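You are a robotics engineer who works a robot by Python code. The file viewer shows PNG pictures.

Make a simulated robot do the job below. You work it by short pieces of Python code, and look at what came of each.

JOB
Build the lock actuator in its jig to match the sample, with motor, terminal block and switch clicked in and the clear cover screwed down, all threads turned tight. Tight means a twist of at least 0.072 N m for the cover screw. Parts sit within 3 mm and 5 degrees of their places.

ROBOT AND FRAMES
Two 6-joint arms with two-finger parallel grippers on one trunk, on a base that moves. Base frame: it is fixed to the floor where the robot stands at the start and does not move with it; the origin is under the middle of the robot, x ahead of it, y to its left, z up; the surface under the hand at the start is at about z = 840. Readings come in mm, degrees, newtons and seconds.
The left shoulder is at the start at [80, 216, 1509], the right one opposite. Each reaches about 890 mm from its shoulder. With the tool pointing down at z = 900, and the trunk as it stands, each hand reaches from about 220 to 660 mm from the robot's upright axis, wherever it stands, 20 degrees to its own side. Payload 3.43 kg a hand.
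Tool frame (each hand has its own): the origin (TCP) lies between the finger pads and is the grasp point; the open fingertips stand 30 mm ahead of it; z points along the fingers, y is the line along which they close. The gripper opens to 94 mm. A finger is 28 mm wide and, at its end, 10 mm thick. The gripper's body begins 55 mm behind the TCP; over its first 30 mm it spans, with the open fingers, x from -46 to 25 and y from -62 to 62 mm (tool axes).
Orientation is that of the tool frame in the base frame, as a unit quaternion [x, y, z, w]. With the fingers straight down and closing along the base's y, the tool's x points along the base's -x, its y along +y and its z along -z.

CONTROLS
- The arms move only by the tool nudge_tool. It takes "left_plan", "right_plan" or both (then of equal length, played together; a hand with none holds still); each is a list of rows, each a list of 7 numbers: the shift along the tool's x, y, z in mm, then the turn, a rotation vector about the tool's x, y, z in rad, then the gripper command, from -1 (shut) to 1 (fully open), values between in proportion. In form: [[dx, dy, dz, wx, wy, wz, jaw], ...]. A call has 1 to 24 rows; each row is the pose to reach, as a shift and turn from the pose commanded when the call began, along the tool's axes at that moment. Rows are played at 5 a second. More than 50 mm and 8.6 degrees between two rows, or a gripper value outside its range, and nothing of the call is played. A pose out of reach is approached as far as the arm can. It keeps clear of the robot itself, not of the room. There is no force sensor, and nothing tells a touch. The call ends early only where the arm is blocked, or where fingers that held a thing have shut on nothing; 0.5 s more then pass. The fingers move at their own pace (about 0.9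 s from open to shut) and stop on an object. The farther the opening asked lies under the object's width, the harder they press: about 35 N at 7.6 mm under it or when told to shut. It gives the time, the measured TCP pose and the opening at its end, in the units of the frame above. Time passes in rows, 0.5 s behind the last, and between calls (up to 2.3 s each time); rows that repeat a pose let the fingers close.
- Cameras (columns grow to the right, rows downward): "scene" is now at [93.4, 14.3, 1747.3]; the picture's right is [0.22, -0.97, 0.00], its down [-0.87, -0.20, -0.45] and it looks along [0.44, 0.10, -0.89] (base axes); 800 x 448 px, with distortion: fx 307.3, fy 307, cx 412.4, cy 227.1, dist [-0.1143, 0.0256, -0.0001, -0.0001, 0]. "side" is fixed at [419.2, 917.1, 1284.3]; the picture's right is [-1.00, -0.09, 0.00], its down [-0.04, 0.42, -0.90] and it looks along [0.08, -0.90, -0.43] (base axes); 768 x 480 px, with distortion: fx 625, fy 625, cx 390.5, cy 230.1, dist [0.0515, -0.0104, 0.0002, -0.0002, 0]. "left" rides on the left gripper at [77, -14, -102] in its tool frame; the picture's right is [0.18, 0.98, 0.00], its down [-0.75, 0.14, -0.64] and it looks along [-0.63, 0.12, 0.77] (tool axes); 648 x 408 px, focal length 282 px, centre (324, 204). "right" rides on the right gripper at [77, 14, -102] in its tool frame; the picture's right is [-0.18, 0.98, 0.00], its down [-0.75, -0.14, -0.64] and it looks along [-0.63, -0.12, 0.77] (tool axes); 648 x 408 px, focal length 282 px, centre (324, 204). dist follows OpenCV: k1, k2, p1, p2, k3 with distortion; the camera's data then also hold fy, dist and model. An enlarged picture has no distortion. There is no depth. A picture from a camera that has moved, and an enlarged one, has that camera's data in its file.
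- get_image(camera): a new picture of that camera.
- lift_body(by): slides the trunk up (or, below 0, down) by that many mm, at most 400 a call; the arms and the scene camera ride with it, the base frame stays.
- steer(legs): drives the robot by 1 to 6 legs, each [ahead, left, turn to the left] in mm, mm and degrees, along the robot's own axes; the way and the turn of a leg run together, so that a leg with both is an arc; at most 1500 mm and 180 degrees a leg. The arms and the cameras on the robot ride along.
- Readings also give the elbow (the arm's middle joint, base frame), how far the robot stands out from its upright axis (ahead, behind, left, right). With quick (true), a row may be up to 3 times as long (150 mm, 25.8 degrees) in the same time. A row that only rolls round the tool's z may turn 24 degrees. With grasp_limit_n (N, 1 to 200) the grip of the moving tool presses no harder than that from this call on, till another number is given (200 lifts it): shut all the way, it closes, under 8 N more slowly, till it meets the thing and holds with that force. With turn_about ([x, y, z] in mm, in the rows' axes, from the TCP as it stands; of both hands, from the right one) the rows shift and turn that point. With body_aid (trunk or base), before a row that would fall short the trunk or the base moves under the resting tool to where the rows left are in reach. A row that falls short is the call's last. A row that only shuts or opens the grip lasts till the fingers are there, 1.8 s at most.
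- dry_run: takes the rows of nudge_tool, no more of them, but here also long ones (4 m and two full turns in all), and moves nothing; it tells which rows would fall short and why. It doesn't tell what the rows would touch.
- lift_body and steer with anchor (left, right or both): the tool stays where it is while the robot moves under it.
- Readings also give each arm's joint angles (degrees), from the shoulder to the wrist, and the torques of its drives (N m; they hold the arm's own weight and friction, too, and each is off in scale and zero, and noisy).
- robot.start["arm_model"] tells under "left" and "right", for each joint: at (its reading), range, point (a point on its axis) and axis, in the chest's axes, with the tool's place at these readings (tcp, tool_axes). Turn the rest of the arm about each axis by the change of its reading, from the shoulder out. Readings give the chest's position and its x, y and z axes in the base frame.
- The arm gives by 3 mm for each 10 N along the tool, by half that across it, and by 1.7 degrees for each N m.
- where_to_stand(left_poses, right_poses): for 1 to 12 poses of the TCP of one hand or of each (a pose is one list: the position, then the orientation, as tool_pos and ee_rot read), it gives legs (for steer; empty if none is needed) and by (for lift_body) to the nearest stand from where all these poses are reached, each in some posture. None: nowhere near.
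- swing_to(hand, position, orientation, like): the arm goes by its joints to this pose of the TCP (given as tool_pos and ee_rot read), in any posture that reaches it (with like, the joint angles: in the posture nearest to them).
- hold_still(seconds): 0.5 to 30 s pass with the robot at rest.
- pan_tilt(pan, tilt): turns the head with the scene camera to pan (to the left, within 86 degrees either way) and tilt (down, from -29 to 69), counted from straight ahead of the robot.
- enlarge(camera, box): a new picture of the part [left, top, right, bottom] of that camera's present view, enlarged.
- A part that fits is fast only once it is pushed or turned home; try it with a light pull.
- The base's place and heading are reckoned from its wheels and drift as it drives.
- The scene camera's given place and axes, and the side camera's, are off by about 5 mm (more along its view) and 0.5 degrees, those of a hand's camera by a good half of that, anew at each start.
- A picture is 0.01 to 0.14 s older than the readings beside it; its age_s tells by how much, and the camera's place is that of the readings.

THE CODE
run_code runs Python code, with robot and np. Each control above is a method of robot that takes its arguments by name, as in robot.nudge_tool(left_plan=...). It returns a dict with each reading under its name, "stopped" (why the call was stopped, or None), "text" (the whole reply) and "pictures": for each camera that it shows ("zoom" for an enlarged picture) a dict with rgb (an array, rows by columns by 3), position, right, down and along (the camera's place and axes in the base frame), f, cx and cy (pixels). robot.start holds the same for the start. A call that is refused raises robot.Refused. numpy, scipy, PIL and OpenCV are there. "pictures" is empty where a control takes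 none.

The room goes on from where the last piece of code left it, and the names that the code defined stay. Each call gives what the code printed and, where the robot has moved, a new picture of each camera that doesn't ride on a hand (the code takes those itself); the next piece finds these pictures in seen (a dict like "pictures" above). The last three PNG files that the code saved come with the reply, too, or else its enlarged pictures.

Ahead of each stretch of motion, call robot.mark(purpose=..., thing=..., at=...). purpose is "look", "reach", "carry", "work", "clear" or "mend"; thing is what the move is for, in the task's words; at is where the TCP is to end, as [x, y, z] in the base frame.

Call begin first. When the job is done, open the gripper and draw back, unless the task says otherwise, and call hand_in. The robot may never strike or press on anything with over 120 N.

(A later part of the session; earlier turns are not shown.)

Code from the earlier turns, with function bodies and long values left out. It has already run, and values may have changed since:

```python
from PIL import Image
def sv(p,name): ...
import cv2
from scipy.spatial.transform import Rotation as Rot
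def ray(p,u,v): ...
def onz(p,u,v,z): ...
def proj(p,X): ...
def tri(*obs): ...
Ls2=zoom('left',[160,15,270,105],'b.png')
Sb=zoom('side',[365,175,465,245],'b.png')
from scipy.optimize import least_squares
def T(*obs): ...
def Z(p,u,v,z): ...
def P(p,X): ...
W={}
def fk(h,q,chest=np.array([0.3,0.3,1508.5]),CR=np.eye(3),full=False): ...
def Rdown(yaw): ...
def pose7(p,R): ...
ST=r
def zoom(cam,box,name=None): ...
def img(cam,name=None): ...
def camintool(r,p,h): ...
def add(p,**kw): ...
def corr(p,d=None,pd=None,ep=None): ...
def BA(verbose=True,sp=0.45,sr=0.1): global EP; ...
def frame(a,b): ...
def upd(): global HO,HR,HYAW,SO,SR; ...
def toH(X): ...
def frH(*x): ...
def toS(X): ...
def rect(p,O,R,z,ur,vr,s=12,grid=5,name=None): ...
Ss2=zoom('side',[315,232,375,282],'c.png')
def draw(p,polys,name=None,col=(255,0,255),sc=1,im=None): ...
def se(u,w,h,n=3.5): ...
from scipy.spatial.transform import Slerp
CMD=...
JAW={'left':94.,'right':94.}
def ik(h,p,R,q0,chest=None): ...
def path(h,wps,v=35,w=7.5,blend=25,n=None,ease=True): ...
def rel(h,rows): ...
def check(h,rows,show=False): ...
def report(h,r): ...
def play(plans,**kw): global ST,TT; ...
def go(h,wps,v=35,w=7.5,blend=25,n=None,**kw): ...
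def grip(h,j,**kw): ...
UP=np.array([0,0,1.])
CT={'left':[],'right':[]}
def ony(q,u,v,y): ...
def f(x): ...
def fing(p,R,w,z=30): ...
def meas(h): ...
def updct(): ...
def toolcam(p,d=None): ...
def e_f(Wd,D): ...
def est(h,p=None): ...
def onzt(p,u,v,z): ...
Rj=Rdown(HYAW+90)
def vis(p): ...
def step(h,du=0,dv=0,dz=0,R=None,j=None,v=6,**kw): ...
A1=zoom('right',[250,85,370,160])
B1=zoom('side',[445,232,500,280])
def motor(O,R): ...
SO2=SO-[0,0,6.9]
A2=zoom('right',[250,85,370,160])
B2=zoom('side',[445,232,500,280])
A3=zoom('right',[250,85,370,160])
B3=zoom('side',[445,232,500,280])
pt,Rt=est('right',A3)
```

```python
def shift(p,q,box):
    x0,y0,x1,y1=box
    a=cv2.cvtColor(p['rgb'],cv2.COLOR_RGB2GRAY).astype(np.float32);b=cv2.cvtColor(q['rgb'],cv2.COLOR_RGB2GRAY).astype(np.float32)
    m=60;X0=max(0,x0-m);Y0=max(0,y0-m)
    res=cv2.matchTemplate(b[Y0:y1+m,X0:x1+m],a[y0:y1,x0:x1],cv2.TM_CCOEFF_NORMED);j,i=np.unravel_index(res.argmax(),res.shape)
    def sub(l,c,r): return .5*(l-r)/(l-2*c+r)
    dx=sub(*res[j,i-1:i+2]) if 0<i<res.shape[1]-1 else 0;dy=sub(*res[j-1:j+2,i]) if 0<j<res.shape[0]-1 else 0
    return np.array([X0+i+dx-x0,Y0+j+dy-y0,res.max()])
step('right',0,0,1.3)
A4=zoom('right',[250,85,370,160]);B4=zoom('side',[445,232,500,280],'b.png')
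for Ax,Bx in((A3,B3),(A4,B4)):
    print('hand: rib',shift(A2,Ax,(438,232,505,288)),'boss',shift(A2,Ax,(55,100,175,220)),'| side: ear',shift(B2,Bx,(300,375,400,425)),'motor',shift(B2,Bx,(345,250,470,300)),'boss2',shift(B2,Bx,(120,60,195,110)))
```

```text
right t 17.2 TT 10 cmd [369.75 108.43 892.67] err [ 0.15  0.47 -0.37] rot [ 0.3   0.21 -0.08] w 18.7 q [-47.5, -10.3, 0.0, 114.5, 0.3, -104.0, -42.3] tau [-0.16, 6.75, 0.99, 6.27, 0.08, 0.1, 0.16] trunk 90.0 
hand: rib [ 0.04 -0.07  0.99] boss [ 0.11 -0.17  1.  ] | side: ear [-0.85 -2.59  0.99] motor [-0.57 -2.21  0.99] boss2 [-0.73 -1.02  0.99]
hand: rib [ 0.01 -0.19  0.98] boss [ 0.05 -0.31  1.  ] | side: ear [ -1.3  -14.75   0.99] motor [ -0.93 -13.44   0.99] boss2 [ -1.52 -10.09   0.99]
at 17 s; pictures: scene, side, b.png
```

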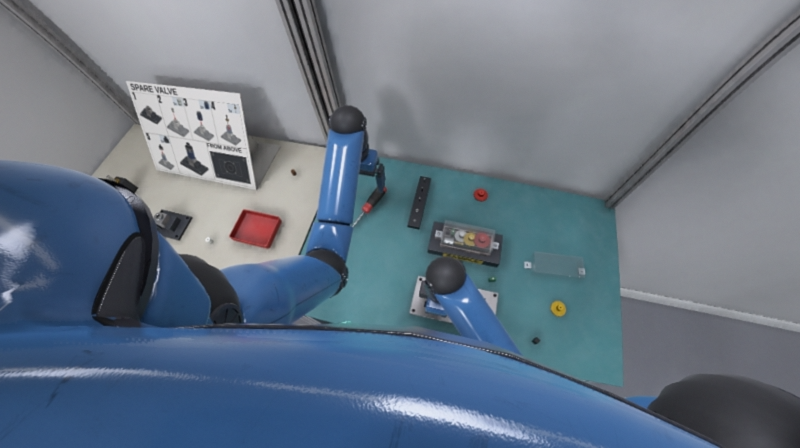

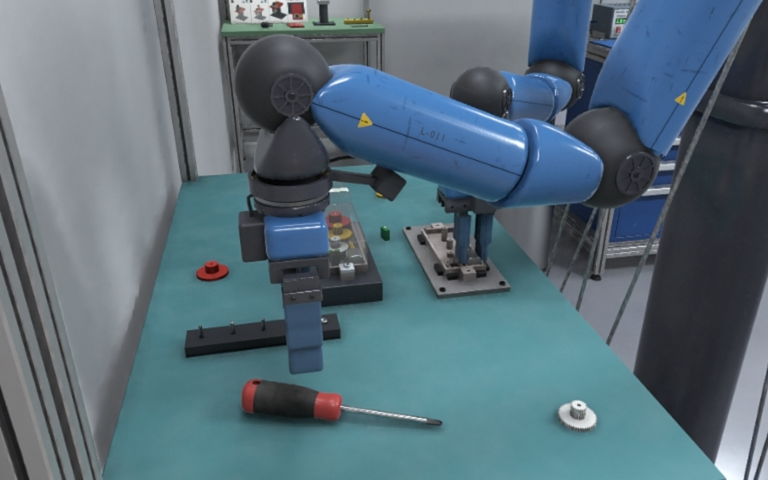

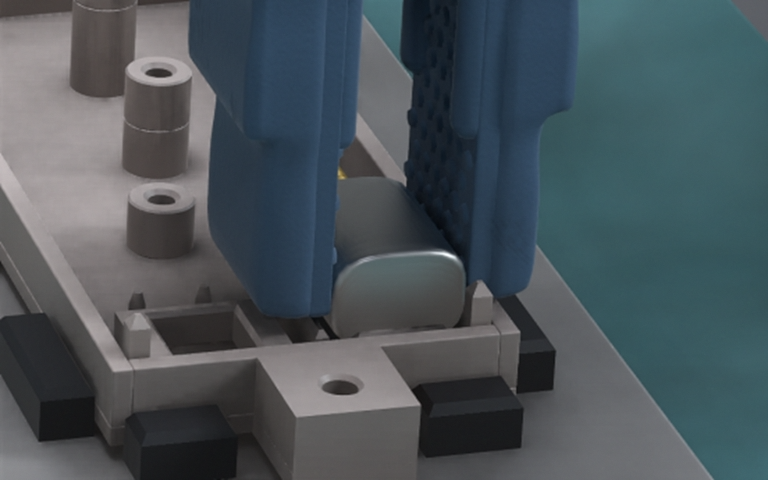

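```python
Ct=zoom('scene',[520,330,552,350]);Csw=zoom('scene',[477,270,509,290]);Cy=zoom('scene',[538,296,580,322])
St=zoom('side',[428,184,462,208]);Ssw=zoom('side',[368,221,402,245])
Image.fromarray(np.hstack([Ct['rgb'],St['rgb'][:448]])).save('a.png');Image.fromarray(np.hstack([Csw['rgb'],Ssw['rgb'][:448]])).save('b.png');sv(Cy,'c.png')
print(Ct['f'],St['f'],W['term_top'],W['sw_btn'])
```

```text
4145.2 9595.4 [ 408.03 -155.37  864.75] [503.58   7.54 861.21]
at 17 s; pictures: a.png, b.png, c.png
```

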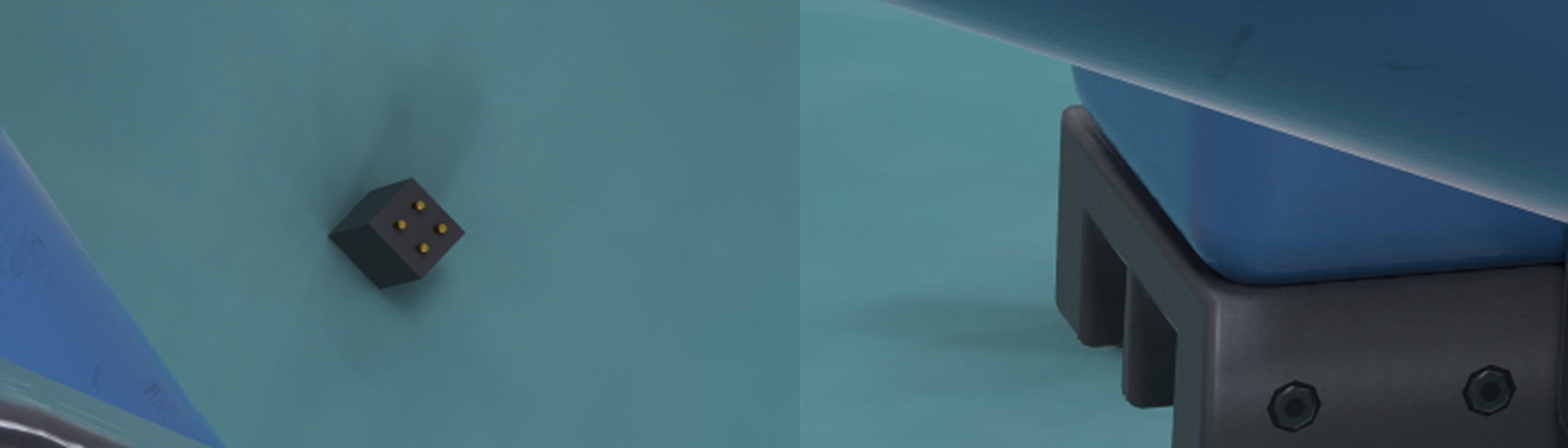

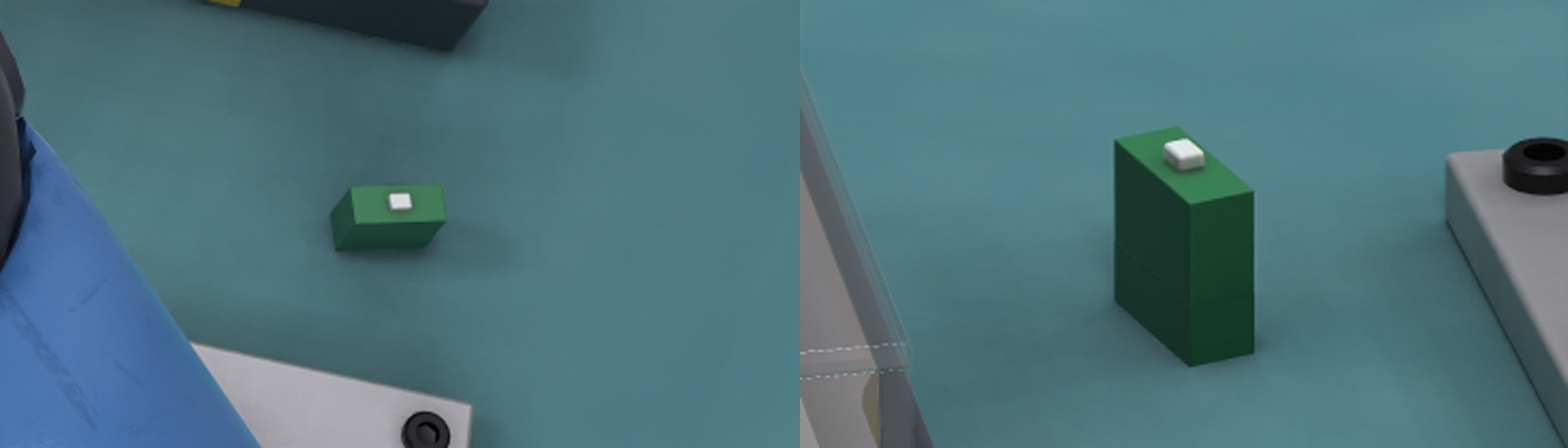

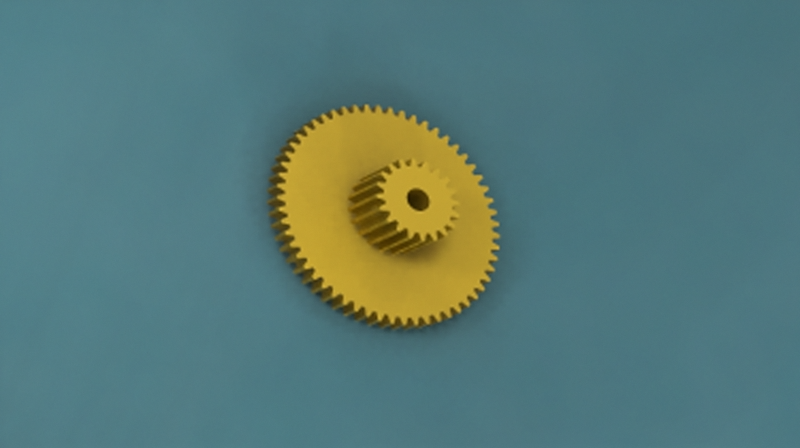

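```python
sw=[T((Csw,350,187),(Ssw,1191-800,205)),T((Csw,442,184),(Ssw,1114-800,141)),T((Csw,446,220),(Ssw,1177-800,127)),T((Csw,354,224),(Ssw,1253-800,191))]
for s_ in sw: print(*s_)
print(T((Csw,335,250),(Ssw,1254-800,353)),T((Csw,400.5,201),(Ssw,1184-800,149)))
tm=[T((Ct,412,177),(Sb,559,112)),T((Ct,465,232),(Sb,574,102)),T((Ct,421,279),(Sb,617,107)),T((Ct,367,223),(Sb,601,118))]
for s_ in tm: print(*s_)
print(T((Ct,328,236),(Sb,597,195)))
print([Z(Ct,u,v,862.3) for u,v in[(412,177),(465,232),(421,279),(367,223)]])
print(T((Cy,418,199.5),(Sb,190,75)),W['yel_top'])
a=rect(Ls2,SO2-[0,0,.8],SR,13,(-70,-30),(-10,30),s=14);b=rect(Ls2,SO2-[0,0,.8],SR,11,(-70,-30),(-10,30),s=14)
Image.fromarray(np.hstack([a,b])).save('a.png')
```

```text
[502.2   16.8  859.23] [0.3, 0.3]
[511.73   1.19 859.03] [0.27, 0.27]
[505.28  -2.28 859.28] [0.2, 0.2]
[495.83  13.15 859.3 ] [0.09, 0.09]
(array([495.96,  12.99, 840.49]), [0.34, 0.34]) (array([503.73,   7.16, 861.14]), [0.24, 0.24])
[ 415.75 -151.85  863.32] [0.11, 0.11]
[ 411.81 -163.55  861.77] [0.17, 0.17]
[ 400.28 -159.08  862.43] [0.13, 0.13]
[ 404.43 -147.33  863.69] [0.06, 0.06]
(array([ 404.74, -148.09,  841.25]), [0.06, 0.06])
[array([ 416.14, -152.17,  862.3 ]), array([ 411.84, -163.43,  862.3 ]), array([ 400.45, -159.15,  862.3 ]), array([ 404.75, -147.71,  862.3 ])]
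(array([ 517.4 , -183.4 ,  858.55]), [0.1, 0.1]) [ 517.29 -182.69  858.81]
at 17 s; pictures: a.png
```

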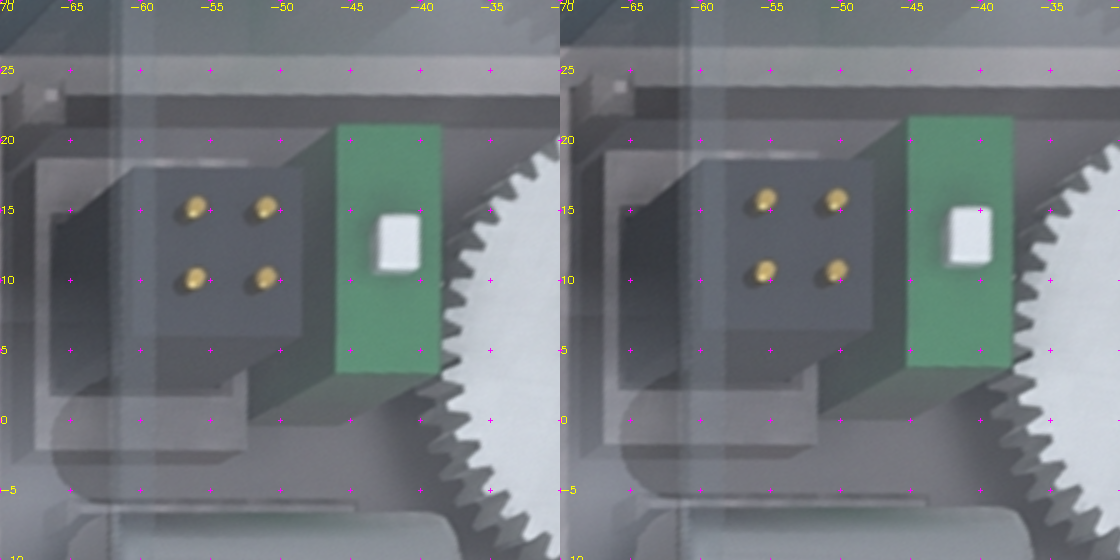

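```python
robot.mark(purpose='clear',thing='motor',at=list(CMD['right'][0]-3.3*UP))
c=CMD['right'][0]-3.3*UP
play({'right':[(c,Rj,0),(c,Rj,0),(c,Rj,26)]})
Gs=np.array([503.75,7.2,881.4]);Rs_=Rdown(121.3)
robot.mark(purpose='reach',thing='switch',at=list(Gs))
go('right',[(c+40*UP,None,None),(Gs+48*UP,Rs_,20),(Gs+12*UP,None,None),(Gs,None,None)],v=28,blend=18)
A1=zoom('right',[260,90,400,205],'a.png');B1=zoom('side',[350,200,420,250],'b.png');CT['right'].append(camintool(ST,A1,'right'));updct()
pt,Rt=est('right',A1);print(pt-CMD['right'][0])
Cj3=zoom('scene',[420,275,495,325],'c.png')
```

```text
right t 18.4 TT 11 cmd [369.75 108.43 889.37] err [1.15 1.87 0.93] rot [ 0.    0.   -0.08] w 25.9 q [-47.6, -10.1, 0.0, 113.9, 0.0, -103.8, -42.2] tau [-0.67, 4.64, 1.37, 5.38, 0.37, 0.02, 0.21] trunk 90.0 
right t 21.1 TT 12 cmd [503.75   7.2  881.4 ] err [ 0.65  0.6  -1.3 ] rot [ 0.    0.   -0.22] w 19.7 q [-15.1, -8.0, 0.0, 110.1, 0.0, -102.0, -89.6] tau [-0.26, 6.53, 1.11, 6.36, -0.01, 0.09, 0.18] trunk 90.0 
[ 0.62  0.91 -1.59]
at 21 s; pictures: scene, side, a.png, b.png, c.png
```

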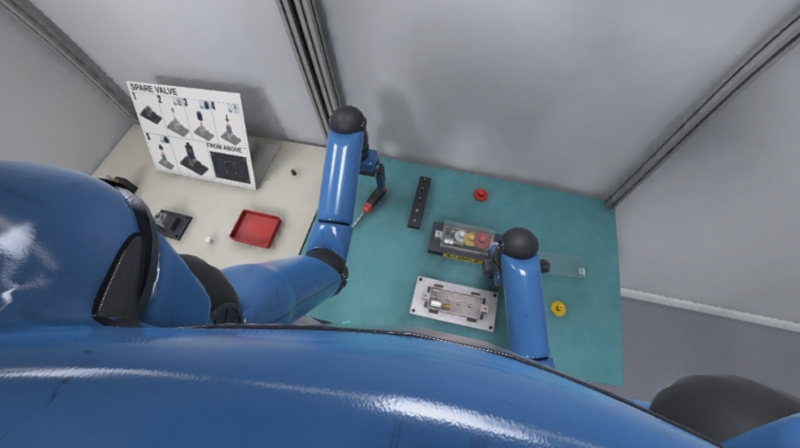

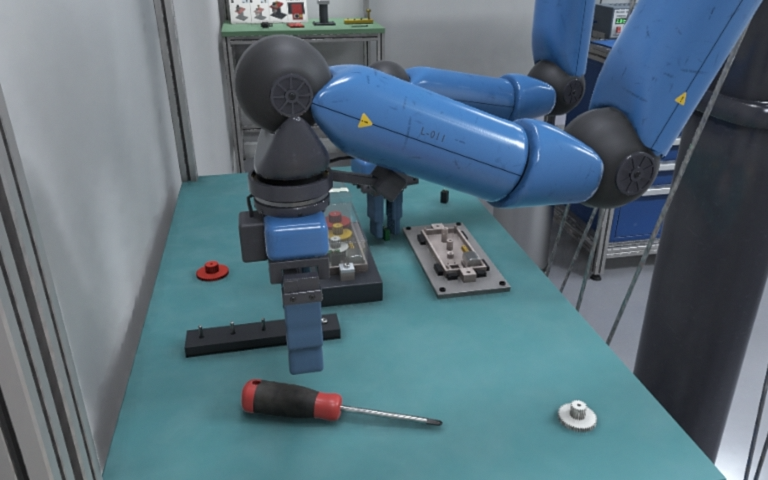

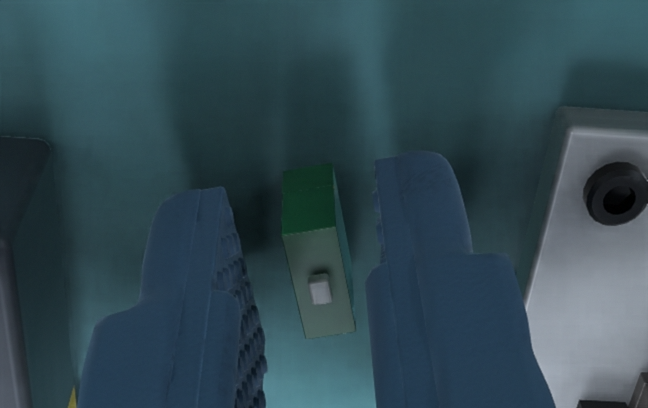

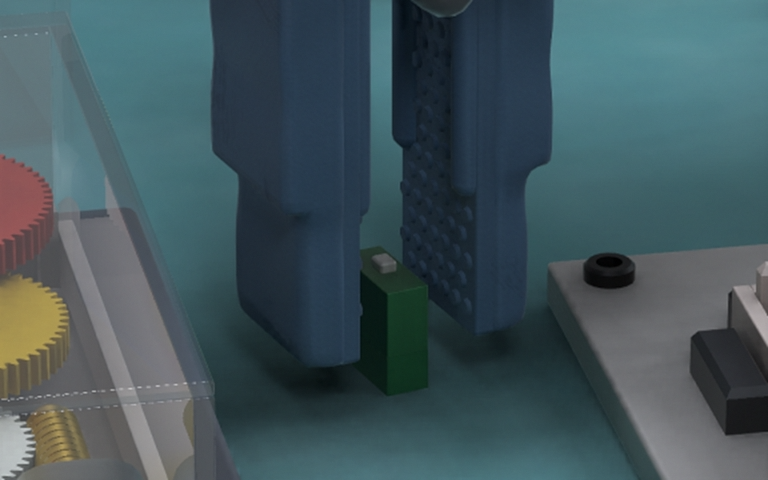

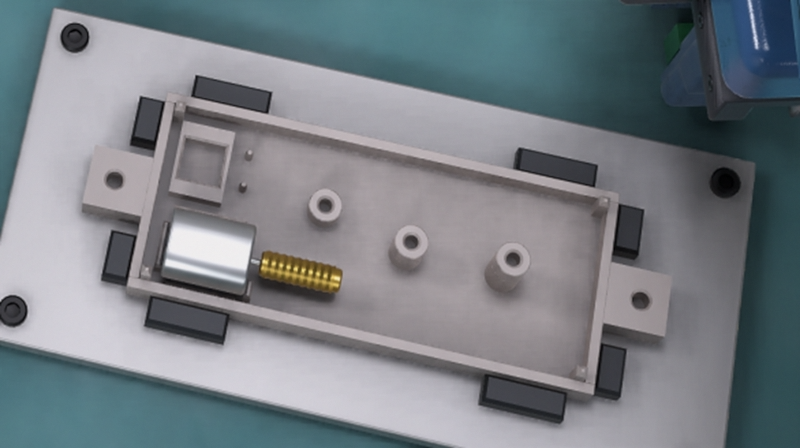

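```python
A2=zoom('right',[260,90,400,205]);B2=zoom('side',[350,200,420,250]);print(A2['position']-A1['position'],shift(A1,A2,(275,160,360,345)),shift(B1,B2,(440,270,540,345)))
zt=pt[2]-859.2
print(zt,[onzt(A1,u,v,zt) for u,v in[(282,234),(336,226),(355,331),(305,339)]],[onzt(A1,u,v,zt+19) for u,v in[(283,171),(332,164)]])
print([toH(Z(Cj3,u,v,HO[2]+z)) for u,v,z in[(114.5,180,0),(641,300,0),(325,205,-1.1),(411.5,241.5,7),(513,259,13.9)]])
```

```text
[0. 0. 0.] [-0.    0.01  1.  ] [0.01 0.01 0.99]
20.606300046248748 [array([10.06, -3.03, 20.61]), array([ 9.9 ,  4.39, 20.61]), array([-7.83,  4.24, 20.61]), array([-7.87, -3.21, 20.61])] [array([ 9.83, -3.17, 39.61]), array([ 9.57,  4.27, 39.61])]
[array([-79.1 ,   0.27,   0.  ]), array([79.1 ,  0.02,  0.  ]), array([-16.14,   7.21,  -1.1 ]), array([10.05,  0.18,  7.  ]), array([38.97,  0.02, 13.9 ])]
at 21 s; pictures: 122_zoom.png, 123_zoom.png
```

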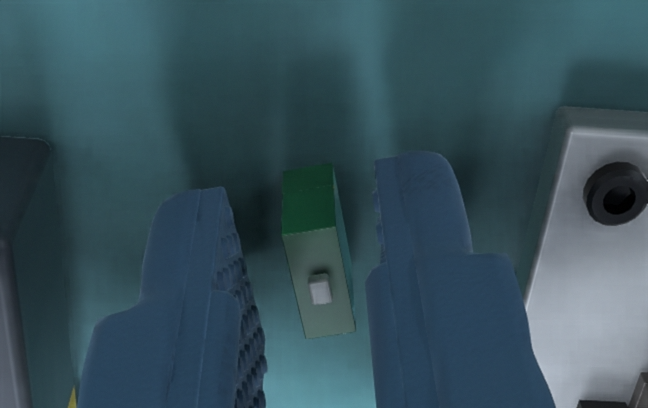

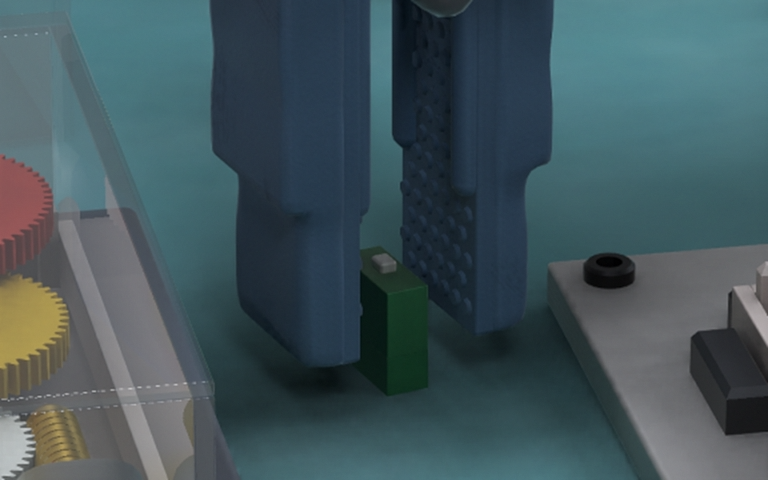

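```python
grip('right',0)
A1=zoom('right',[260,90,400,205],'c.png');pt,Rt=est('right',A1);print(pt-CMD['right'][0]);zt=pt[2]-859.2
sw_t=np.array([1.0,0,zt+19])   # bottom centre in tool
Rp_=Rdown(HYAW+180);Ts=frH(-41.1,13.2,-9)-Rp_@sw_t
robot.mark(purpose='carry',thing='switch',at=list(Ts))
go('right',[(Gs+35*UP,None,None),((Gs+Ts)/2+50*UP,Rdown(160),None),(Ts+36*UP,Rp_,None),(Ts+10*UP,None,None)],v=25,w=8,blend=15)
A1=zoom('right',[240,70,420,200],'a.png');B1=zoom('side',[430,232,490,280],'b.png');CT['right'].append(camintool(ST,A1,'right'));updct()
pt,Rt=est('right',A1);print(pt-CMD['right'][0],toH(pt+Rt@sw_t))
```

```text
right t 21.9 TT 13 cmd [503.75   7.2  881.4 ] err [ 0.35  0.3  -1.5 ] rot [ 0.    0.   -0.22] w 6.5 q [-15.0, -8.0, 0.0, 110.1, 0.0, -102.0, -89.6] tau [-0.56, 7.39, 1.66, 5.77, 0.09, 0.21, 0.22] trunk 90.0 
[ 0.32  0.61 -1.74]
right t 24.8 TT 14 cmd [397.08 111.95 900.94] err [ 0.32 -1.15  0.06] rot [ 0.16 -0.32  0.18] w 6.5 q [-43.4, -7.7, 0.0, 113.6, -0.1, -105.7, -136.6] tau [-0.11, 6.9, 1.33, 5.73, 0.04, 0.16, 0.27] trunk 90.0 
[ 0.1  -0.37  0.11] [-40.78  13.38   1.11]
at 25 s; pictures: scene, side, c.png, a.png, b.png
```

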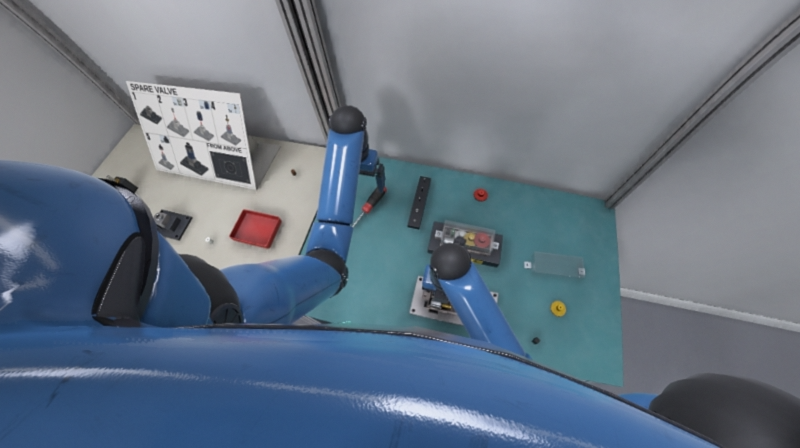

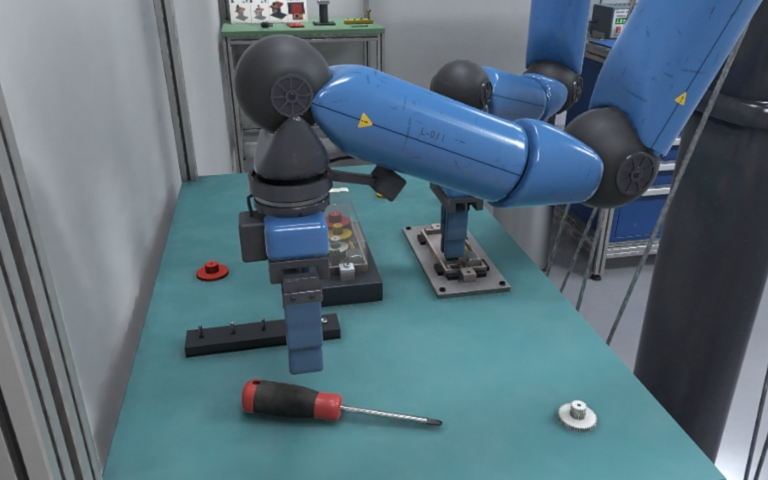

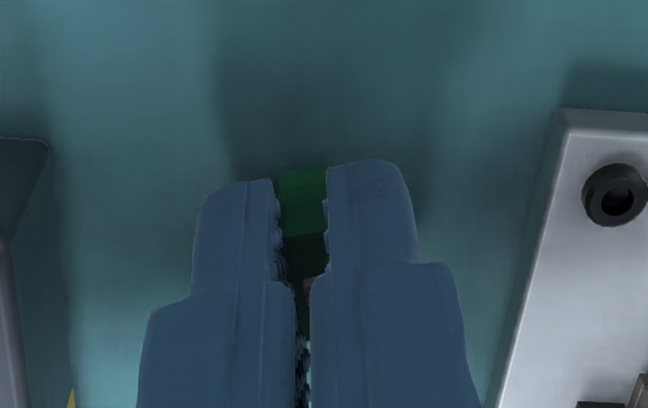

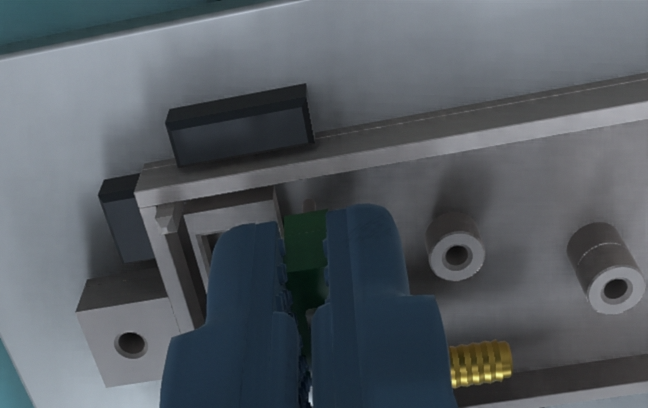

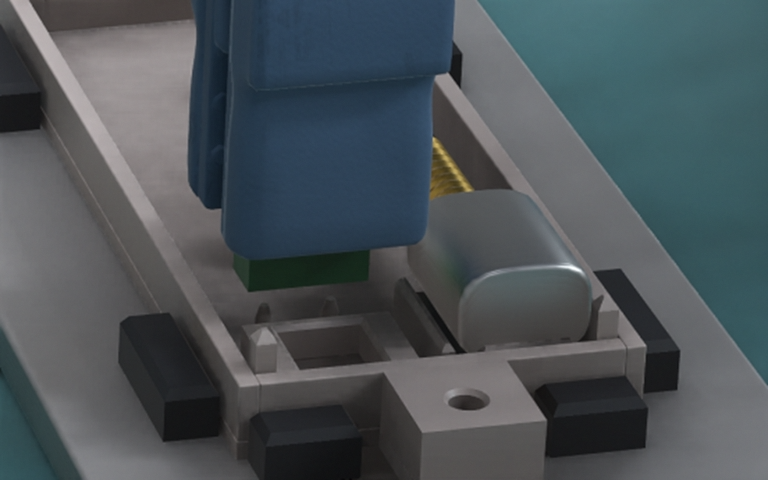

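```python
from scipy.ndimage import map_coordinates, gaussian_filter
HM={k:toH(W[k]) for k in('boss1','boss2','boss3','earL','earR','pegF')}
def hcam(p):
    q=corr(p);q['position']=toH(q['position'])
    for k in('right','down','along'): q[k]=HR.T@q[k]
    return q
def circ(c,r,n=72):
    t=np.linspace(0,2*np.pi,n+1);return np.array(c)+r*np.stack([np.cos(t),np.sin(t),0*t],1)
def ringfit(q,c,radii,rng=14):
    g=gaussian_filter(cv2.cvtColor(q['rgb'],cv2.COLOR_RGB2GRAY).astype(float),.7)
    a=np.vstack([proj(q,circ(c,r-.13)) for r in radii]);b=np.vstack([proj(q,circ(c,r+.13)) for r in radii])
    best=np.zeros(2)
    for st,rg in((1,rng),(.2,1.2)):
        S=np.stack(np.meshgrid(np.arange(-rg,rg+.01,st),np.arange(-rg,rg+.01,st)),-1).reshape(-1,1,2)+best
        A_=a+S-.5;B_=b+S-.5
        d=np.sqrt(abs(map_coordinates(g,[A_[...,1],A_[...,0]],order=1,mode='nearest')-map_coordinates(g,[B_[...,1],B_[...,0]],order=1,mode='nearest'))).mean(1)
        best=S[d.argmax(),0]
    return proj(q,c)+best,d.max()
RAD={'boss1':(5,2.6),'boss2':(5,2.6),'boss3':(5,2.6),'earL':(3.1,),'earR':(3.1,)}
def local(p,auto=(),sp=.7,sr=.12,**obs):
    q0=hcam(p)
    for k in auto: obs[k],s_=ringfit(q0,HM[k],RAD[k])
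    def mk(x):
        q=dict(q0);Rr=cv2.Rodrigues(np.radians(x[3:]))[0];c=np.mean([HM[k] for k in obs],0) if p['cam'] in('side','scene') else q0['position']
        q['position']=c+Rr@(q0['position']-c)+x[:3]
        for k in('right','down','along'): q[k]=Rr@q0[k]
        return q
    def f(x): return np.r_[np.concatenate([proj(mk(x),HM[k])-np.array(uv) for k,uv in obs.items()])/.7,x[:3]/sp,x[3:]/sr]
    s=least_squares(f,np.zeros(6));print(' local',p['cam'],s.x,'res',s.fun[:-6]*.7,{k:np.round(obs[k],1).tolist() for k in auto})
    return mk(s.x)
def drawq(q,polys,name=None,col=(255,0,255),sc=1,im=None):
    if im is None:
        im=q['rgb'].copy()
        if sc!=1: im=cv2.resize(im,None,fx=sc,fy=sc,interpolation=cv2.INTER_CUBIC)
    for X in polys:
        uv=np.atleast_2d(proj(q,X))*sc-.5
        if len(uv)==1: cv2.drawMarker(im,tuple(int(round(x)) for x in uv[0]),col,cv2.MARKER_CROSS,9,1)
        else: cv2.polylines(im,[np.round(uv*16).astype(np.int32)],False,col,1,cv2.LINE_AA,4)
    if name: Image.fromarray(im).save(name)
    return im
q0=hcam(A1)
for k,rs in(('boss1',(4.8,4.9,5,5.1,5.2,2.4,2.5,2.6,2.7,2.8)),('earL',(2.9,3,3.1,3.2,3.3,3.4))): print(k,[(r_,round(ringfit(q0,HM[k],[r_])[1],2)) for r_ in rs])
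qa=local(A1,auto=('boss1','boss2','earL'));qb=local(B1,auto=('earL',),pegF=(263,304))
print(tri((qa,284.5,216),(qb,247.5,289)))
print([onz(qa,u,v,1.1) for u,v in[(284.5,216),(326,210)]],[onz(qb,u,v,1.1) for u,v in[(247.5,289),(368,280),(233,268)]])
def box(c,a,b): return np.array(c)+np.array([[-a,-b,0],[a,-b,0],[a,b,0],[-a,b,0],[-a,-b,0]])/2
rings=[circ(HM[k],r_) for k in RAD for r_ in RAD[k]]
drawq(qa,rings+[box([-41.1,13.15,1.1],7.4,18)],'a.png',sc=1.5);drawq(qb,rings+[box([-41.1,13.15,1.1],7.4,18)],'b.png');
```

```text
boss1 [(4.8, np.float64(4.76)), (4.9, np.float64(4.57)), (5, np.float64(4.21)), (5.1, np.float64(3.81)), (5.2, np.float64(3.3)), (2.4, np.float64(4.22)), (2.5, np.float64(4.53)), (2.6, np.float64(4.66)), (2.7, np.float64(4.55)), (2.8, np.float64(4.18))]
earL [(2.9, np.float64(4.67)), (3, np.float64(5.0)), (3.1, np.float64(5.1)), (3.2, np.float64(4.89)), (3.3, np.float64(4.3)), (3.4, np.float64(3.54))]
 local right [ 0.88  0.22  0.14  0.01 -0.06  0.05] res [ 0.06 -0.75  0.03  0.44  0.06  0.28] {'boss1': [457.7, 258.0], 'boss2': [617.5, 291.4], 'earL': [130.9, 346.0]}
 local side [ 0.24  0.3  -0.07 -0.04  0.08 -0.01] res [ 0.33  0.67 -0.37 -0.65] {'earL': [467.7, 399.2]}
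(array([-44.64,  21.97,   1.68]), [0.15, 0.15])
[array([-44.69,  21.86,   1.1 ]), array([-37.54,  21.66,   1.1 ])] [array([-43.48,  21.47,   1.1 ]), array([-44.3 ,   3.63,   1.1 ]), array([-36.81,  21.69,   1.1 ])]
at 25 s; pictures: a.png, b.png
```

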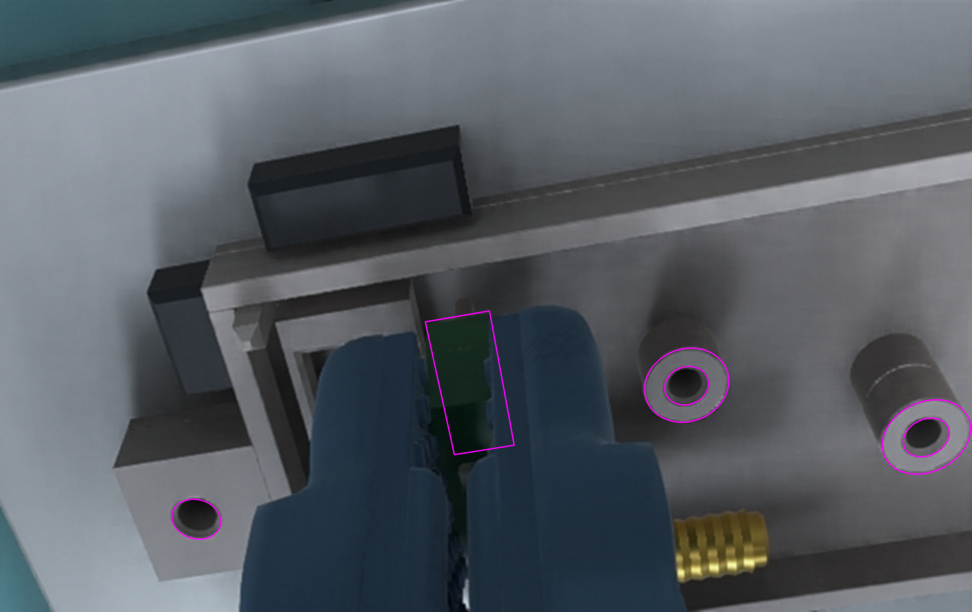

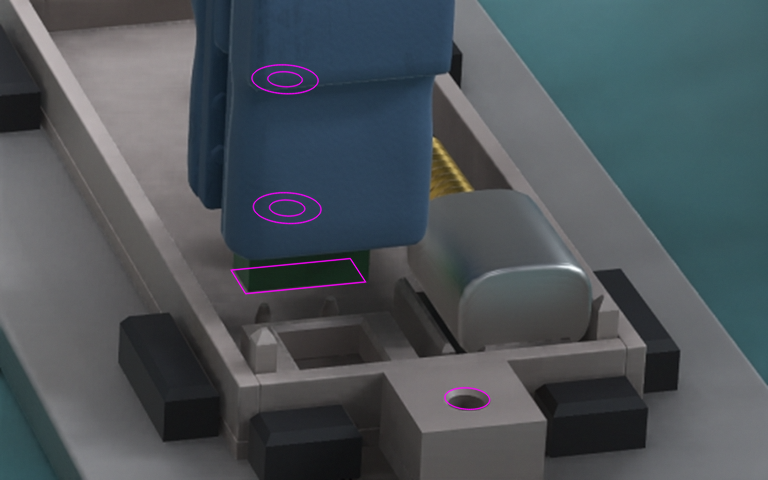

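```python
RAD.update(boss1=(4.8,2.6),boss2=(4.8,2.6),boss3=(4.8,2.6))
step('right',0,.2,-10.5,v=3)
A2=zoom('right',[240,70,420,200],'a.png');B2=zoom('side',[430,232,490,280],'b.png')
def tcpH(q):
    t=toolcam(q);Rq=np.stack([q['right'],q['down'],q['along']],1);Rc=np.stack([t['right'],t['down'],t['along']],1)
    R=Rq@Rc.T;return q['position']-R@t['position'],R
p0,R0=tcpH(qa);print(p0+R0@sw_t)
qa2=local(A2,auto=('boss1','boss2','earL'));p0,R0=tcpH(qa2);print(p0+R0@sw_t,shift(A1,A2,(285,205,327,280)),shift(B1,B2,(220,200,430,262)))
```

```text
right t 26.0 TT 15 cmd [397.27 112.   890.44] err [ 0.23 -0.4  -0.24] rot [ 0.15 -0.21  0.06] w 6.5 q [-43.3, -7.8, 0.0, 111.9, 0.0, -103.9, -136.6] tau [-0.58, 6.6, 0.46, 5.08, 0.02, 0.24, 0.2] trunk 90.0 
[-40.56  13.43   1.38]
 local right [ 0.13 -0.15  0.3  -0.03  0.02  0.07] res [-0.45 -0.63  0.26  0.27  0.22  0.43] {'boss1': [467.3, 287.8], 'boss2': [634.5, 324.0], 'earL': [125.2, 377.8]}
[-40.8   13.9   -8.21] [ 1.8  -5.31  0.61] [60.   57.16  0.61]
at 26 s; pictures: scene, side, a.png, b.png
```

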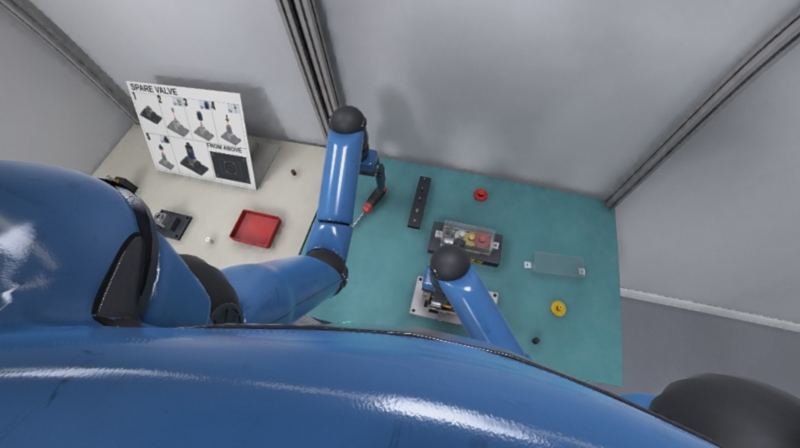

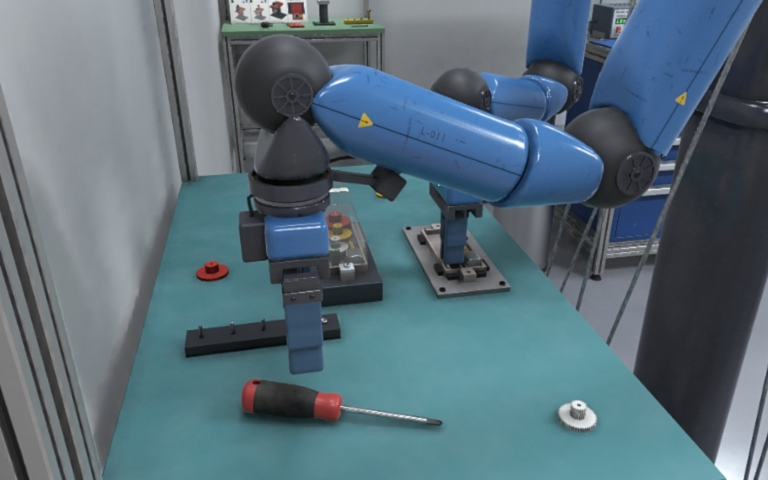

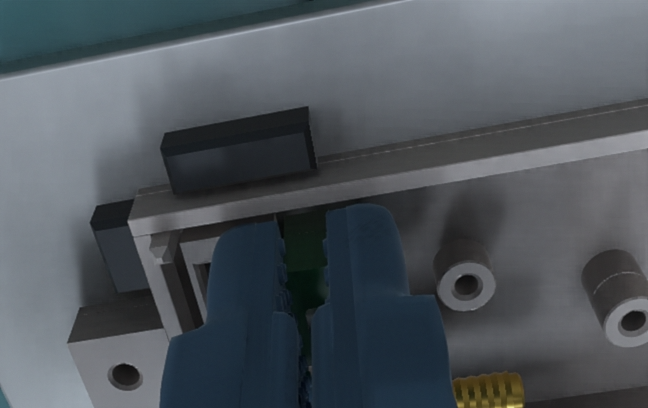

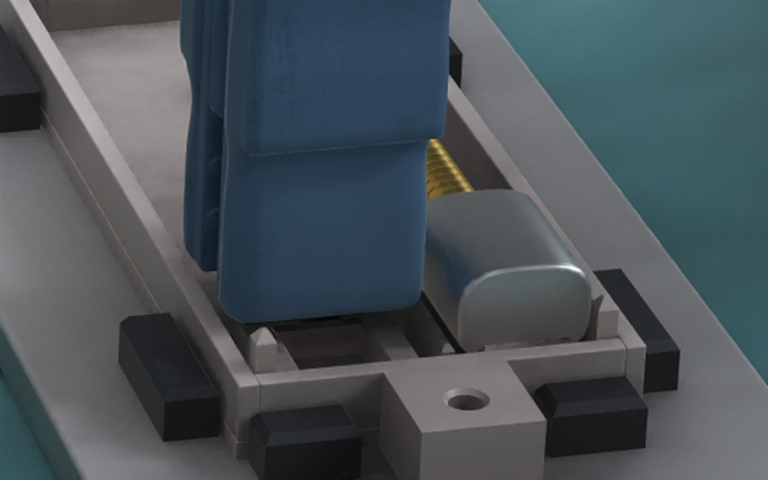

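```python
def press_pull(h,abox,bbox,dn=5.5,up=2.2,thing=''):
    robot.mark(purpose='work',thing=thing,at=list(CMD[h][0]))
    step(h,0,0,-dn,v=4);a=zoom(h,abox);b=zoom('side',bbox);print('  pressed',toH(est(h,a)[0]))
    step(h,0,0,dn+up,v=5);a2=zoom(h,abox,'a.png');b2=zoom('side',bbox,'b.png');print('  pulled',toH(est(h,a2)[0]))
    return a,b,a2,b2
A3,B3,A4,B4=press_pull('right',[240,70,420,200],[430,232,490,280],thing='switch')
for (a,b),(a2,b2) in(((A2,B2),(A3,B3)),((A3,B3),(A4,B4))):
    print('hand: boss',shift(a,a2,(430,255,500,318)),'ear',shift(a,a2,(100,355,150,400)),'| side: ear',shift(b,b2,(430,380,510,425)),'finger',shift(b,b2,(400,100,460,145)))
```

```text
right t 26.8 TT 16 cmd [397.27 112.   884.94] err [ 0.33 -0.4   4.96] rot [ 0.15 -0.21  0.06] w 6.5 q [-43.2, -7.6, 0.0, 111.5, 0.0, -103.8, -136.8] tau [0.19, 5.06, 0.91, 1.44, -0.01, 1.33, 0.2] trunk 90.0 
  pressed [-40.76  12.86  29.96]
right t 27.6 TT 17 cmd [397.27 112.   892.64] err [ 0.43 -0.3  -2.64] rot [-0.06 -0.36  0.06] w 6.5 q [-43.5, -7.7, 0.0, 111.9, -0.2, -104.0, -136.5] tau [-1.53, 7.28, 1.21, 6.84, 0.4, 0.65, 0.25] trunk 90.0 
  pulled [-41.45  13.06  29.38]
hand: boss [-0.18  1.22  0.98] ear [-0.74  1.53  0.99] | side: ear [-0.14  0.24  0.99] finger [1.78 2.84 0.96]
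hand: boss [-0.   -0.23  0.99] ear [0.02 0.39 0.99] | side: ear [-0.94 -0.56  0.99] finger [-0.92 -0.21  0.96]
at 28 s; pictures: scene, side, a.png, b.png
```

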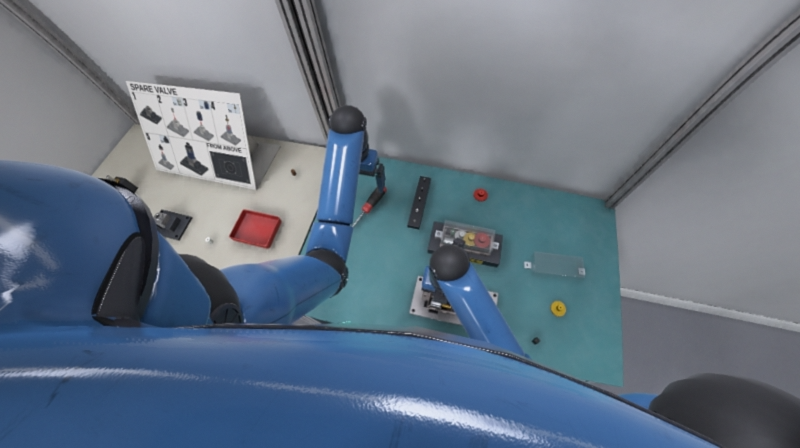

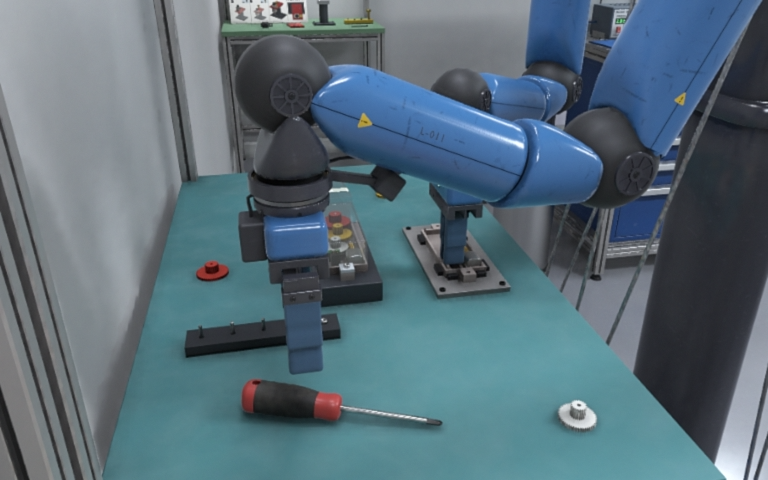

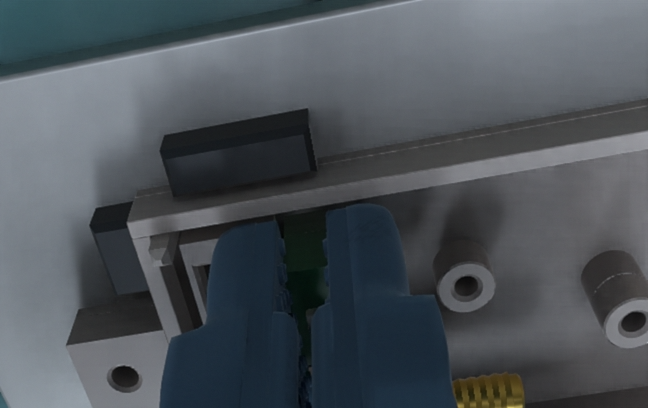

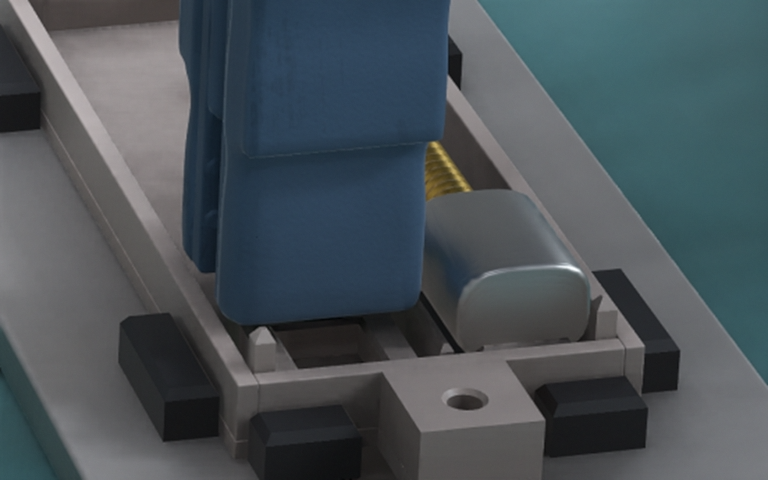

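```python
step('right',0,0,1.2)
A5=zoom('right',[240,70,420,200]);B5=zoom('side',[430,232,490,280],'b.png')
a,b,a2,b2=A3,B3,A5,B5
print('hand: boss',shift(a,a2,(430,255,500,318)),'ear',shift(a,a2,(100,355,150,400)),'| side: ear',shift(b,b2,(430,380,510,425)),'finger',shift(b,b2,(400,100,460,145)))
```

```text
right t 28.3 TT 18 cmd [397.27 112.   893.84] err [ 1.13 -0.   -0.74] rot [-0.06 -0.36  0.06] w 6.5 q [-43.4, -7.6, 0.0, 112.0, -0.2, -104.3, -136.6] tau [-0.63, 8.83, 0.95, 6.67, 0.27, 0.52, 0.2] trunk 90.0 
hand: boss [ 0.01 -0.04  1.  ] ear [0.11 0.11 1.  ] | side: ear [ -1.78 -10.17   0.99] finger [ -1.88 -10.33   0.96]
at 28 s; pictures: scene, side, b.png
```

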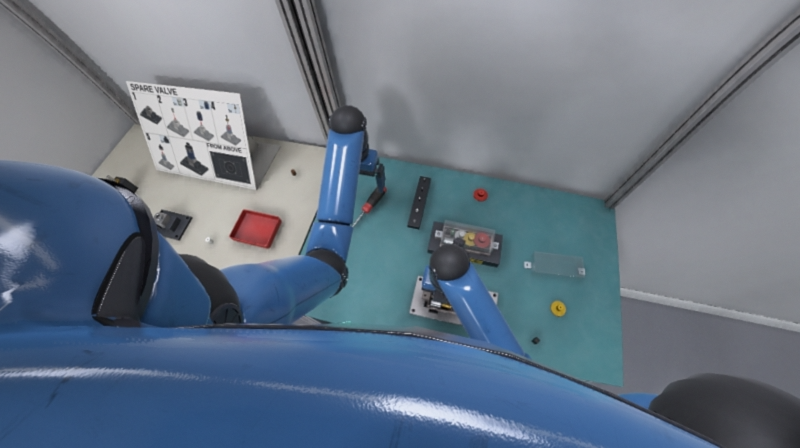

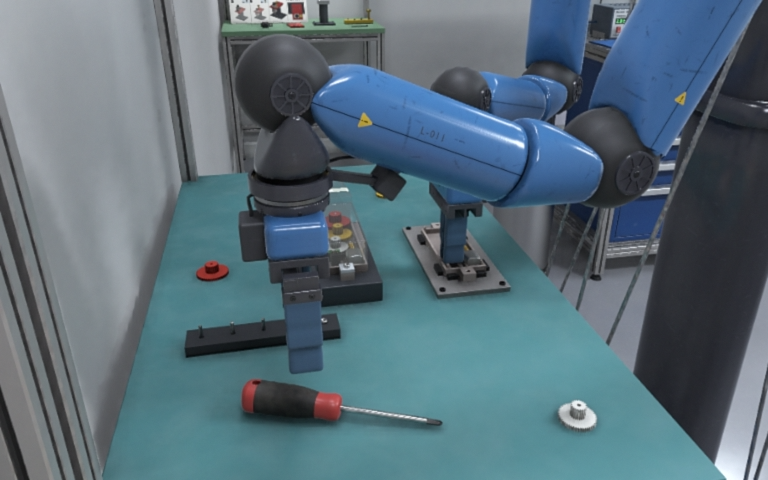

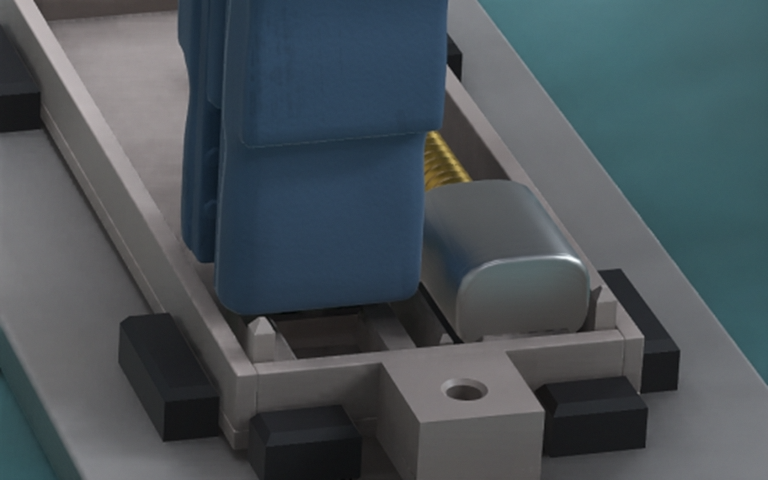

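```python
def path(h,wps,v=35,w=8,blend=25,n=None,ease=True,tail=(.65,.3,.1),start=None):
    s0=start or (CMD[h][0],CMD[h][1],JAW[h])
    Ps=[s0[0]];Rs=[s0[1]];Js=[s0[2]]
    for p,R,j in wps:
        Ps.append(Ps[-1] if p is None else np.array(p,float));Rs.append(Rs[-1] if R is None else R);Js.append(Js[-1] if j is None else j)
    Ps=np.array(Ps);RR=Rot.from_matrix(np.array(Rs))
    d=np.maximum(np.maximum(np.linalg.norm(np.diff(Ps,axis=0),axis=1)/v,np.degrees((RR[1:]*RR[:-1].inv()).magnitude())/w),1e-3)
    s=np.r_[0,np.cumsum(d)];L=s[-1]
    if v<=6: tail=(.5,) if L>1.5 else ()
    head=(.5,) if L>1.5 else ()
    m=max(0 if tail else 1,int(np.ceil(L-sum(head)-sum(tail)))) if n is None else n-len(head)-len(tail)
    wt=np.array(list(head)+[1.]*m+list(tail))
    ss=np.cumsum(wt)/wt.sum()*L;ss[-1]=L;sl=Slerp(s,RR);out=[]
    for x in ss:
        b=max(0,min(blend/v,x,L-x));xs=np.clip(np.linspace(x-b,x+b,9),0,L)
        p=np.array([np.interp(xs,s,Ps[:,i]).mean() for i in range(3)])
        out.append((p,sl(xs).mean().as_matrix(),float(np.interp(x,s,Js))))
    return out
def dry(h,rows): 
    t=robot.dry_run(**{h+'_plan':rel(h,rows[::-1][::int(np.ceil(len(rows)/24))][::-1])})['text'];print(t);return t.startswith('every row is in reach')
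Rtm=Rdown(159);Gt=np.array([408.3,-155.6,886.2])-Rtm@[5.2,0,0]
c=CMD['right'][0].copy();c[2]=889.6
rows=path('right',[(c+38*UP,None,None),(Gt+40*UP,Rtm,24),(Gt,None,None)],v=35,blend=20,start=(c,Rp_,14))
print(check('right',rows),len(rows))
if dry('right',rows):
    robot.mark(purpose='clear',thing='switch',at=list(c))
    play({'right':[(c,Rp_,0),(c,Rp_,0),(c,Rp_,14)]})
    robot.mark(purpose='reach',thing='terminal block',at=list(Gt))
    play({'right':rows})
    A1=zoom('right',[260,90,400,205],'a.png');B1=zoom('side',[415,170,475,210],'b.png');CT['right'].append(camintool(ST,A1,'right'));updct()
    pt,Rt=est('right',A1);print(pt-CMD['right'][0])
    Cj3=zoom('scene',[420,275,495,325],'c.png')
```

```text
(np.float64(0.0), np.float64(4.5), array([  17.6,  -32. ,    0. ,  128.6,   -0. ,  -96.6, -160.1])) 13
right hand would fall short: row 11, 12, 13 (row 11: the arm would meet the robot's body; short by 9.0 mm and 0.0 degrees; no clear posture reaches the last pose from here; it does with the base -71.0 mm ahead and 71.0 to the left; it does with the tool turned by [-5.0, -14.0, 0.0] degrees about the base axes; with body_aid the robot looks for a place from which the rows are in reach)
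at 28 s; pictures: scene, side
```

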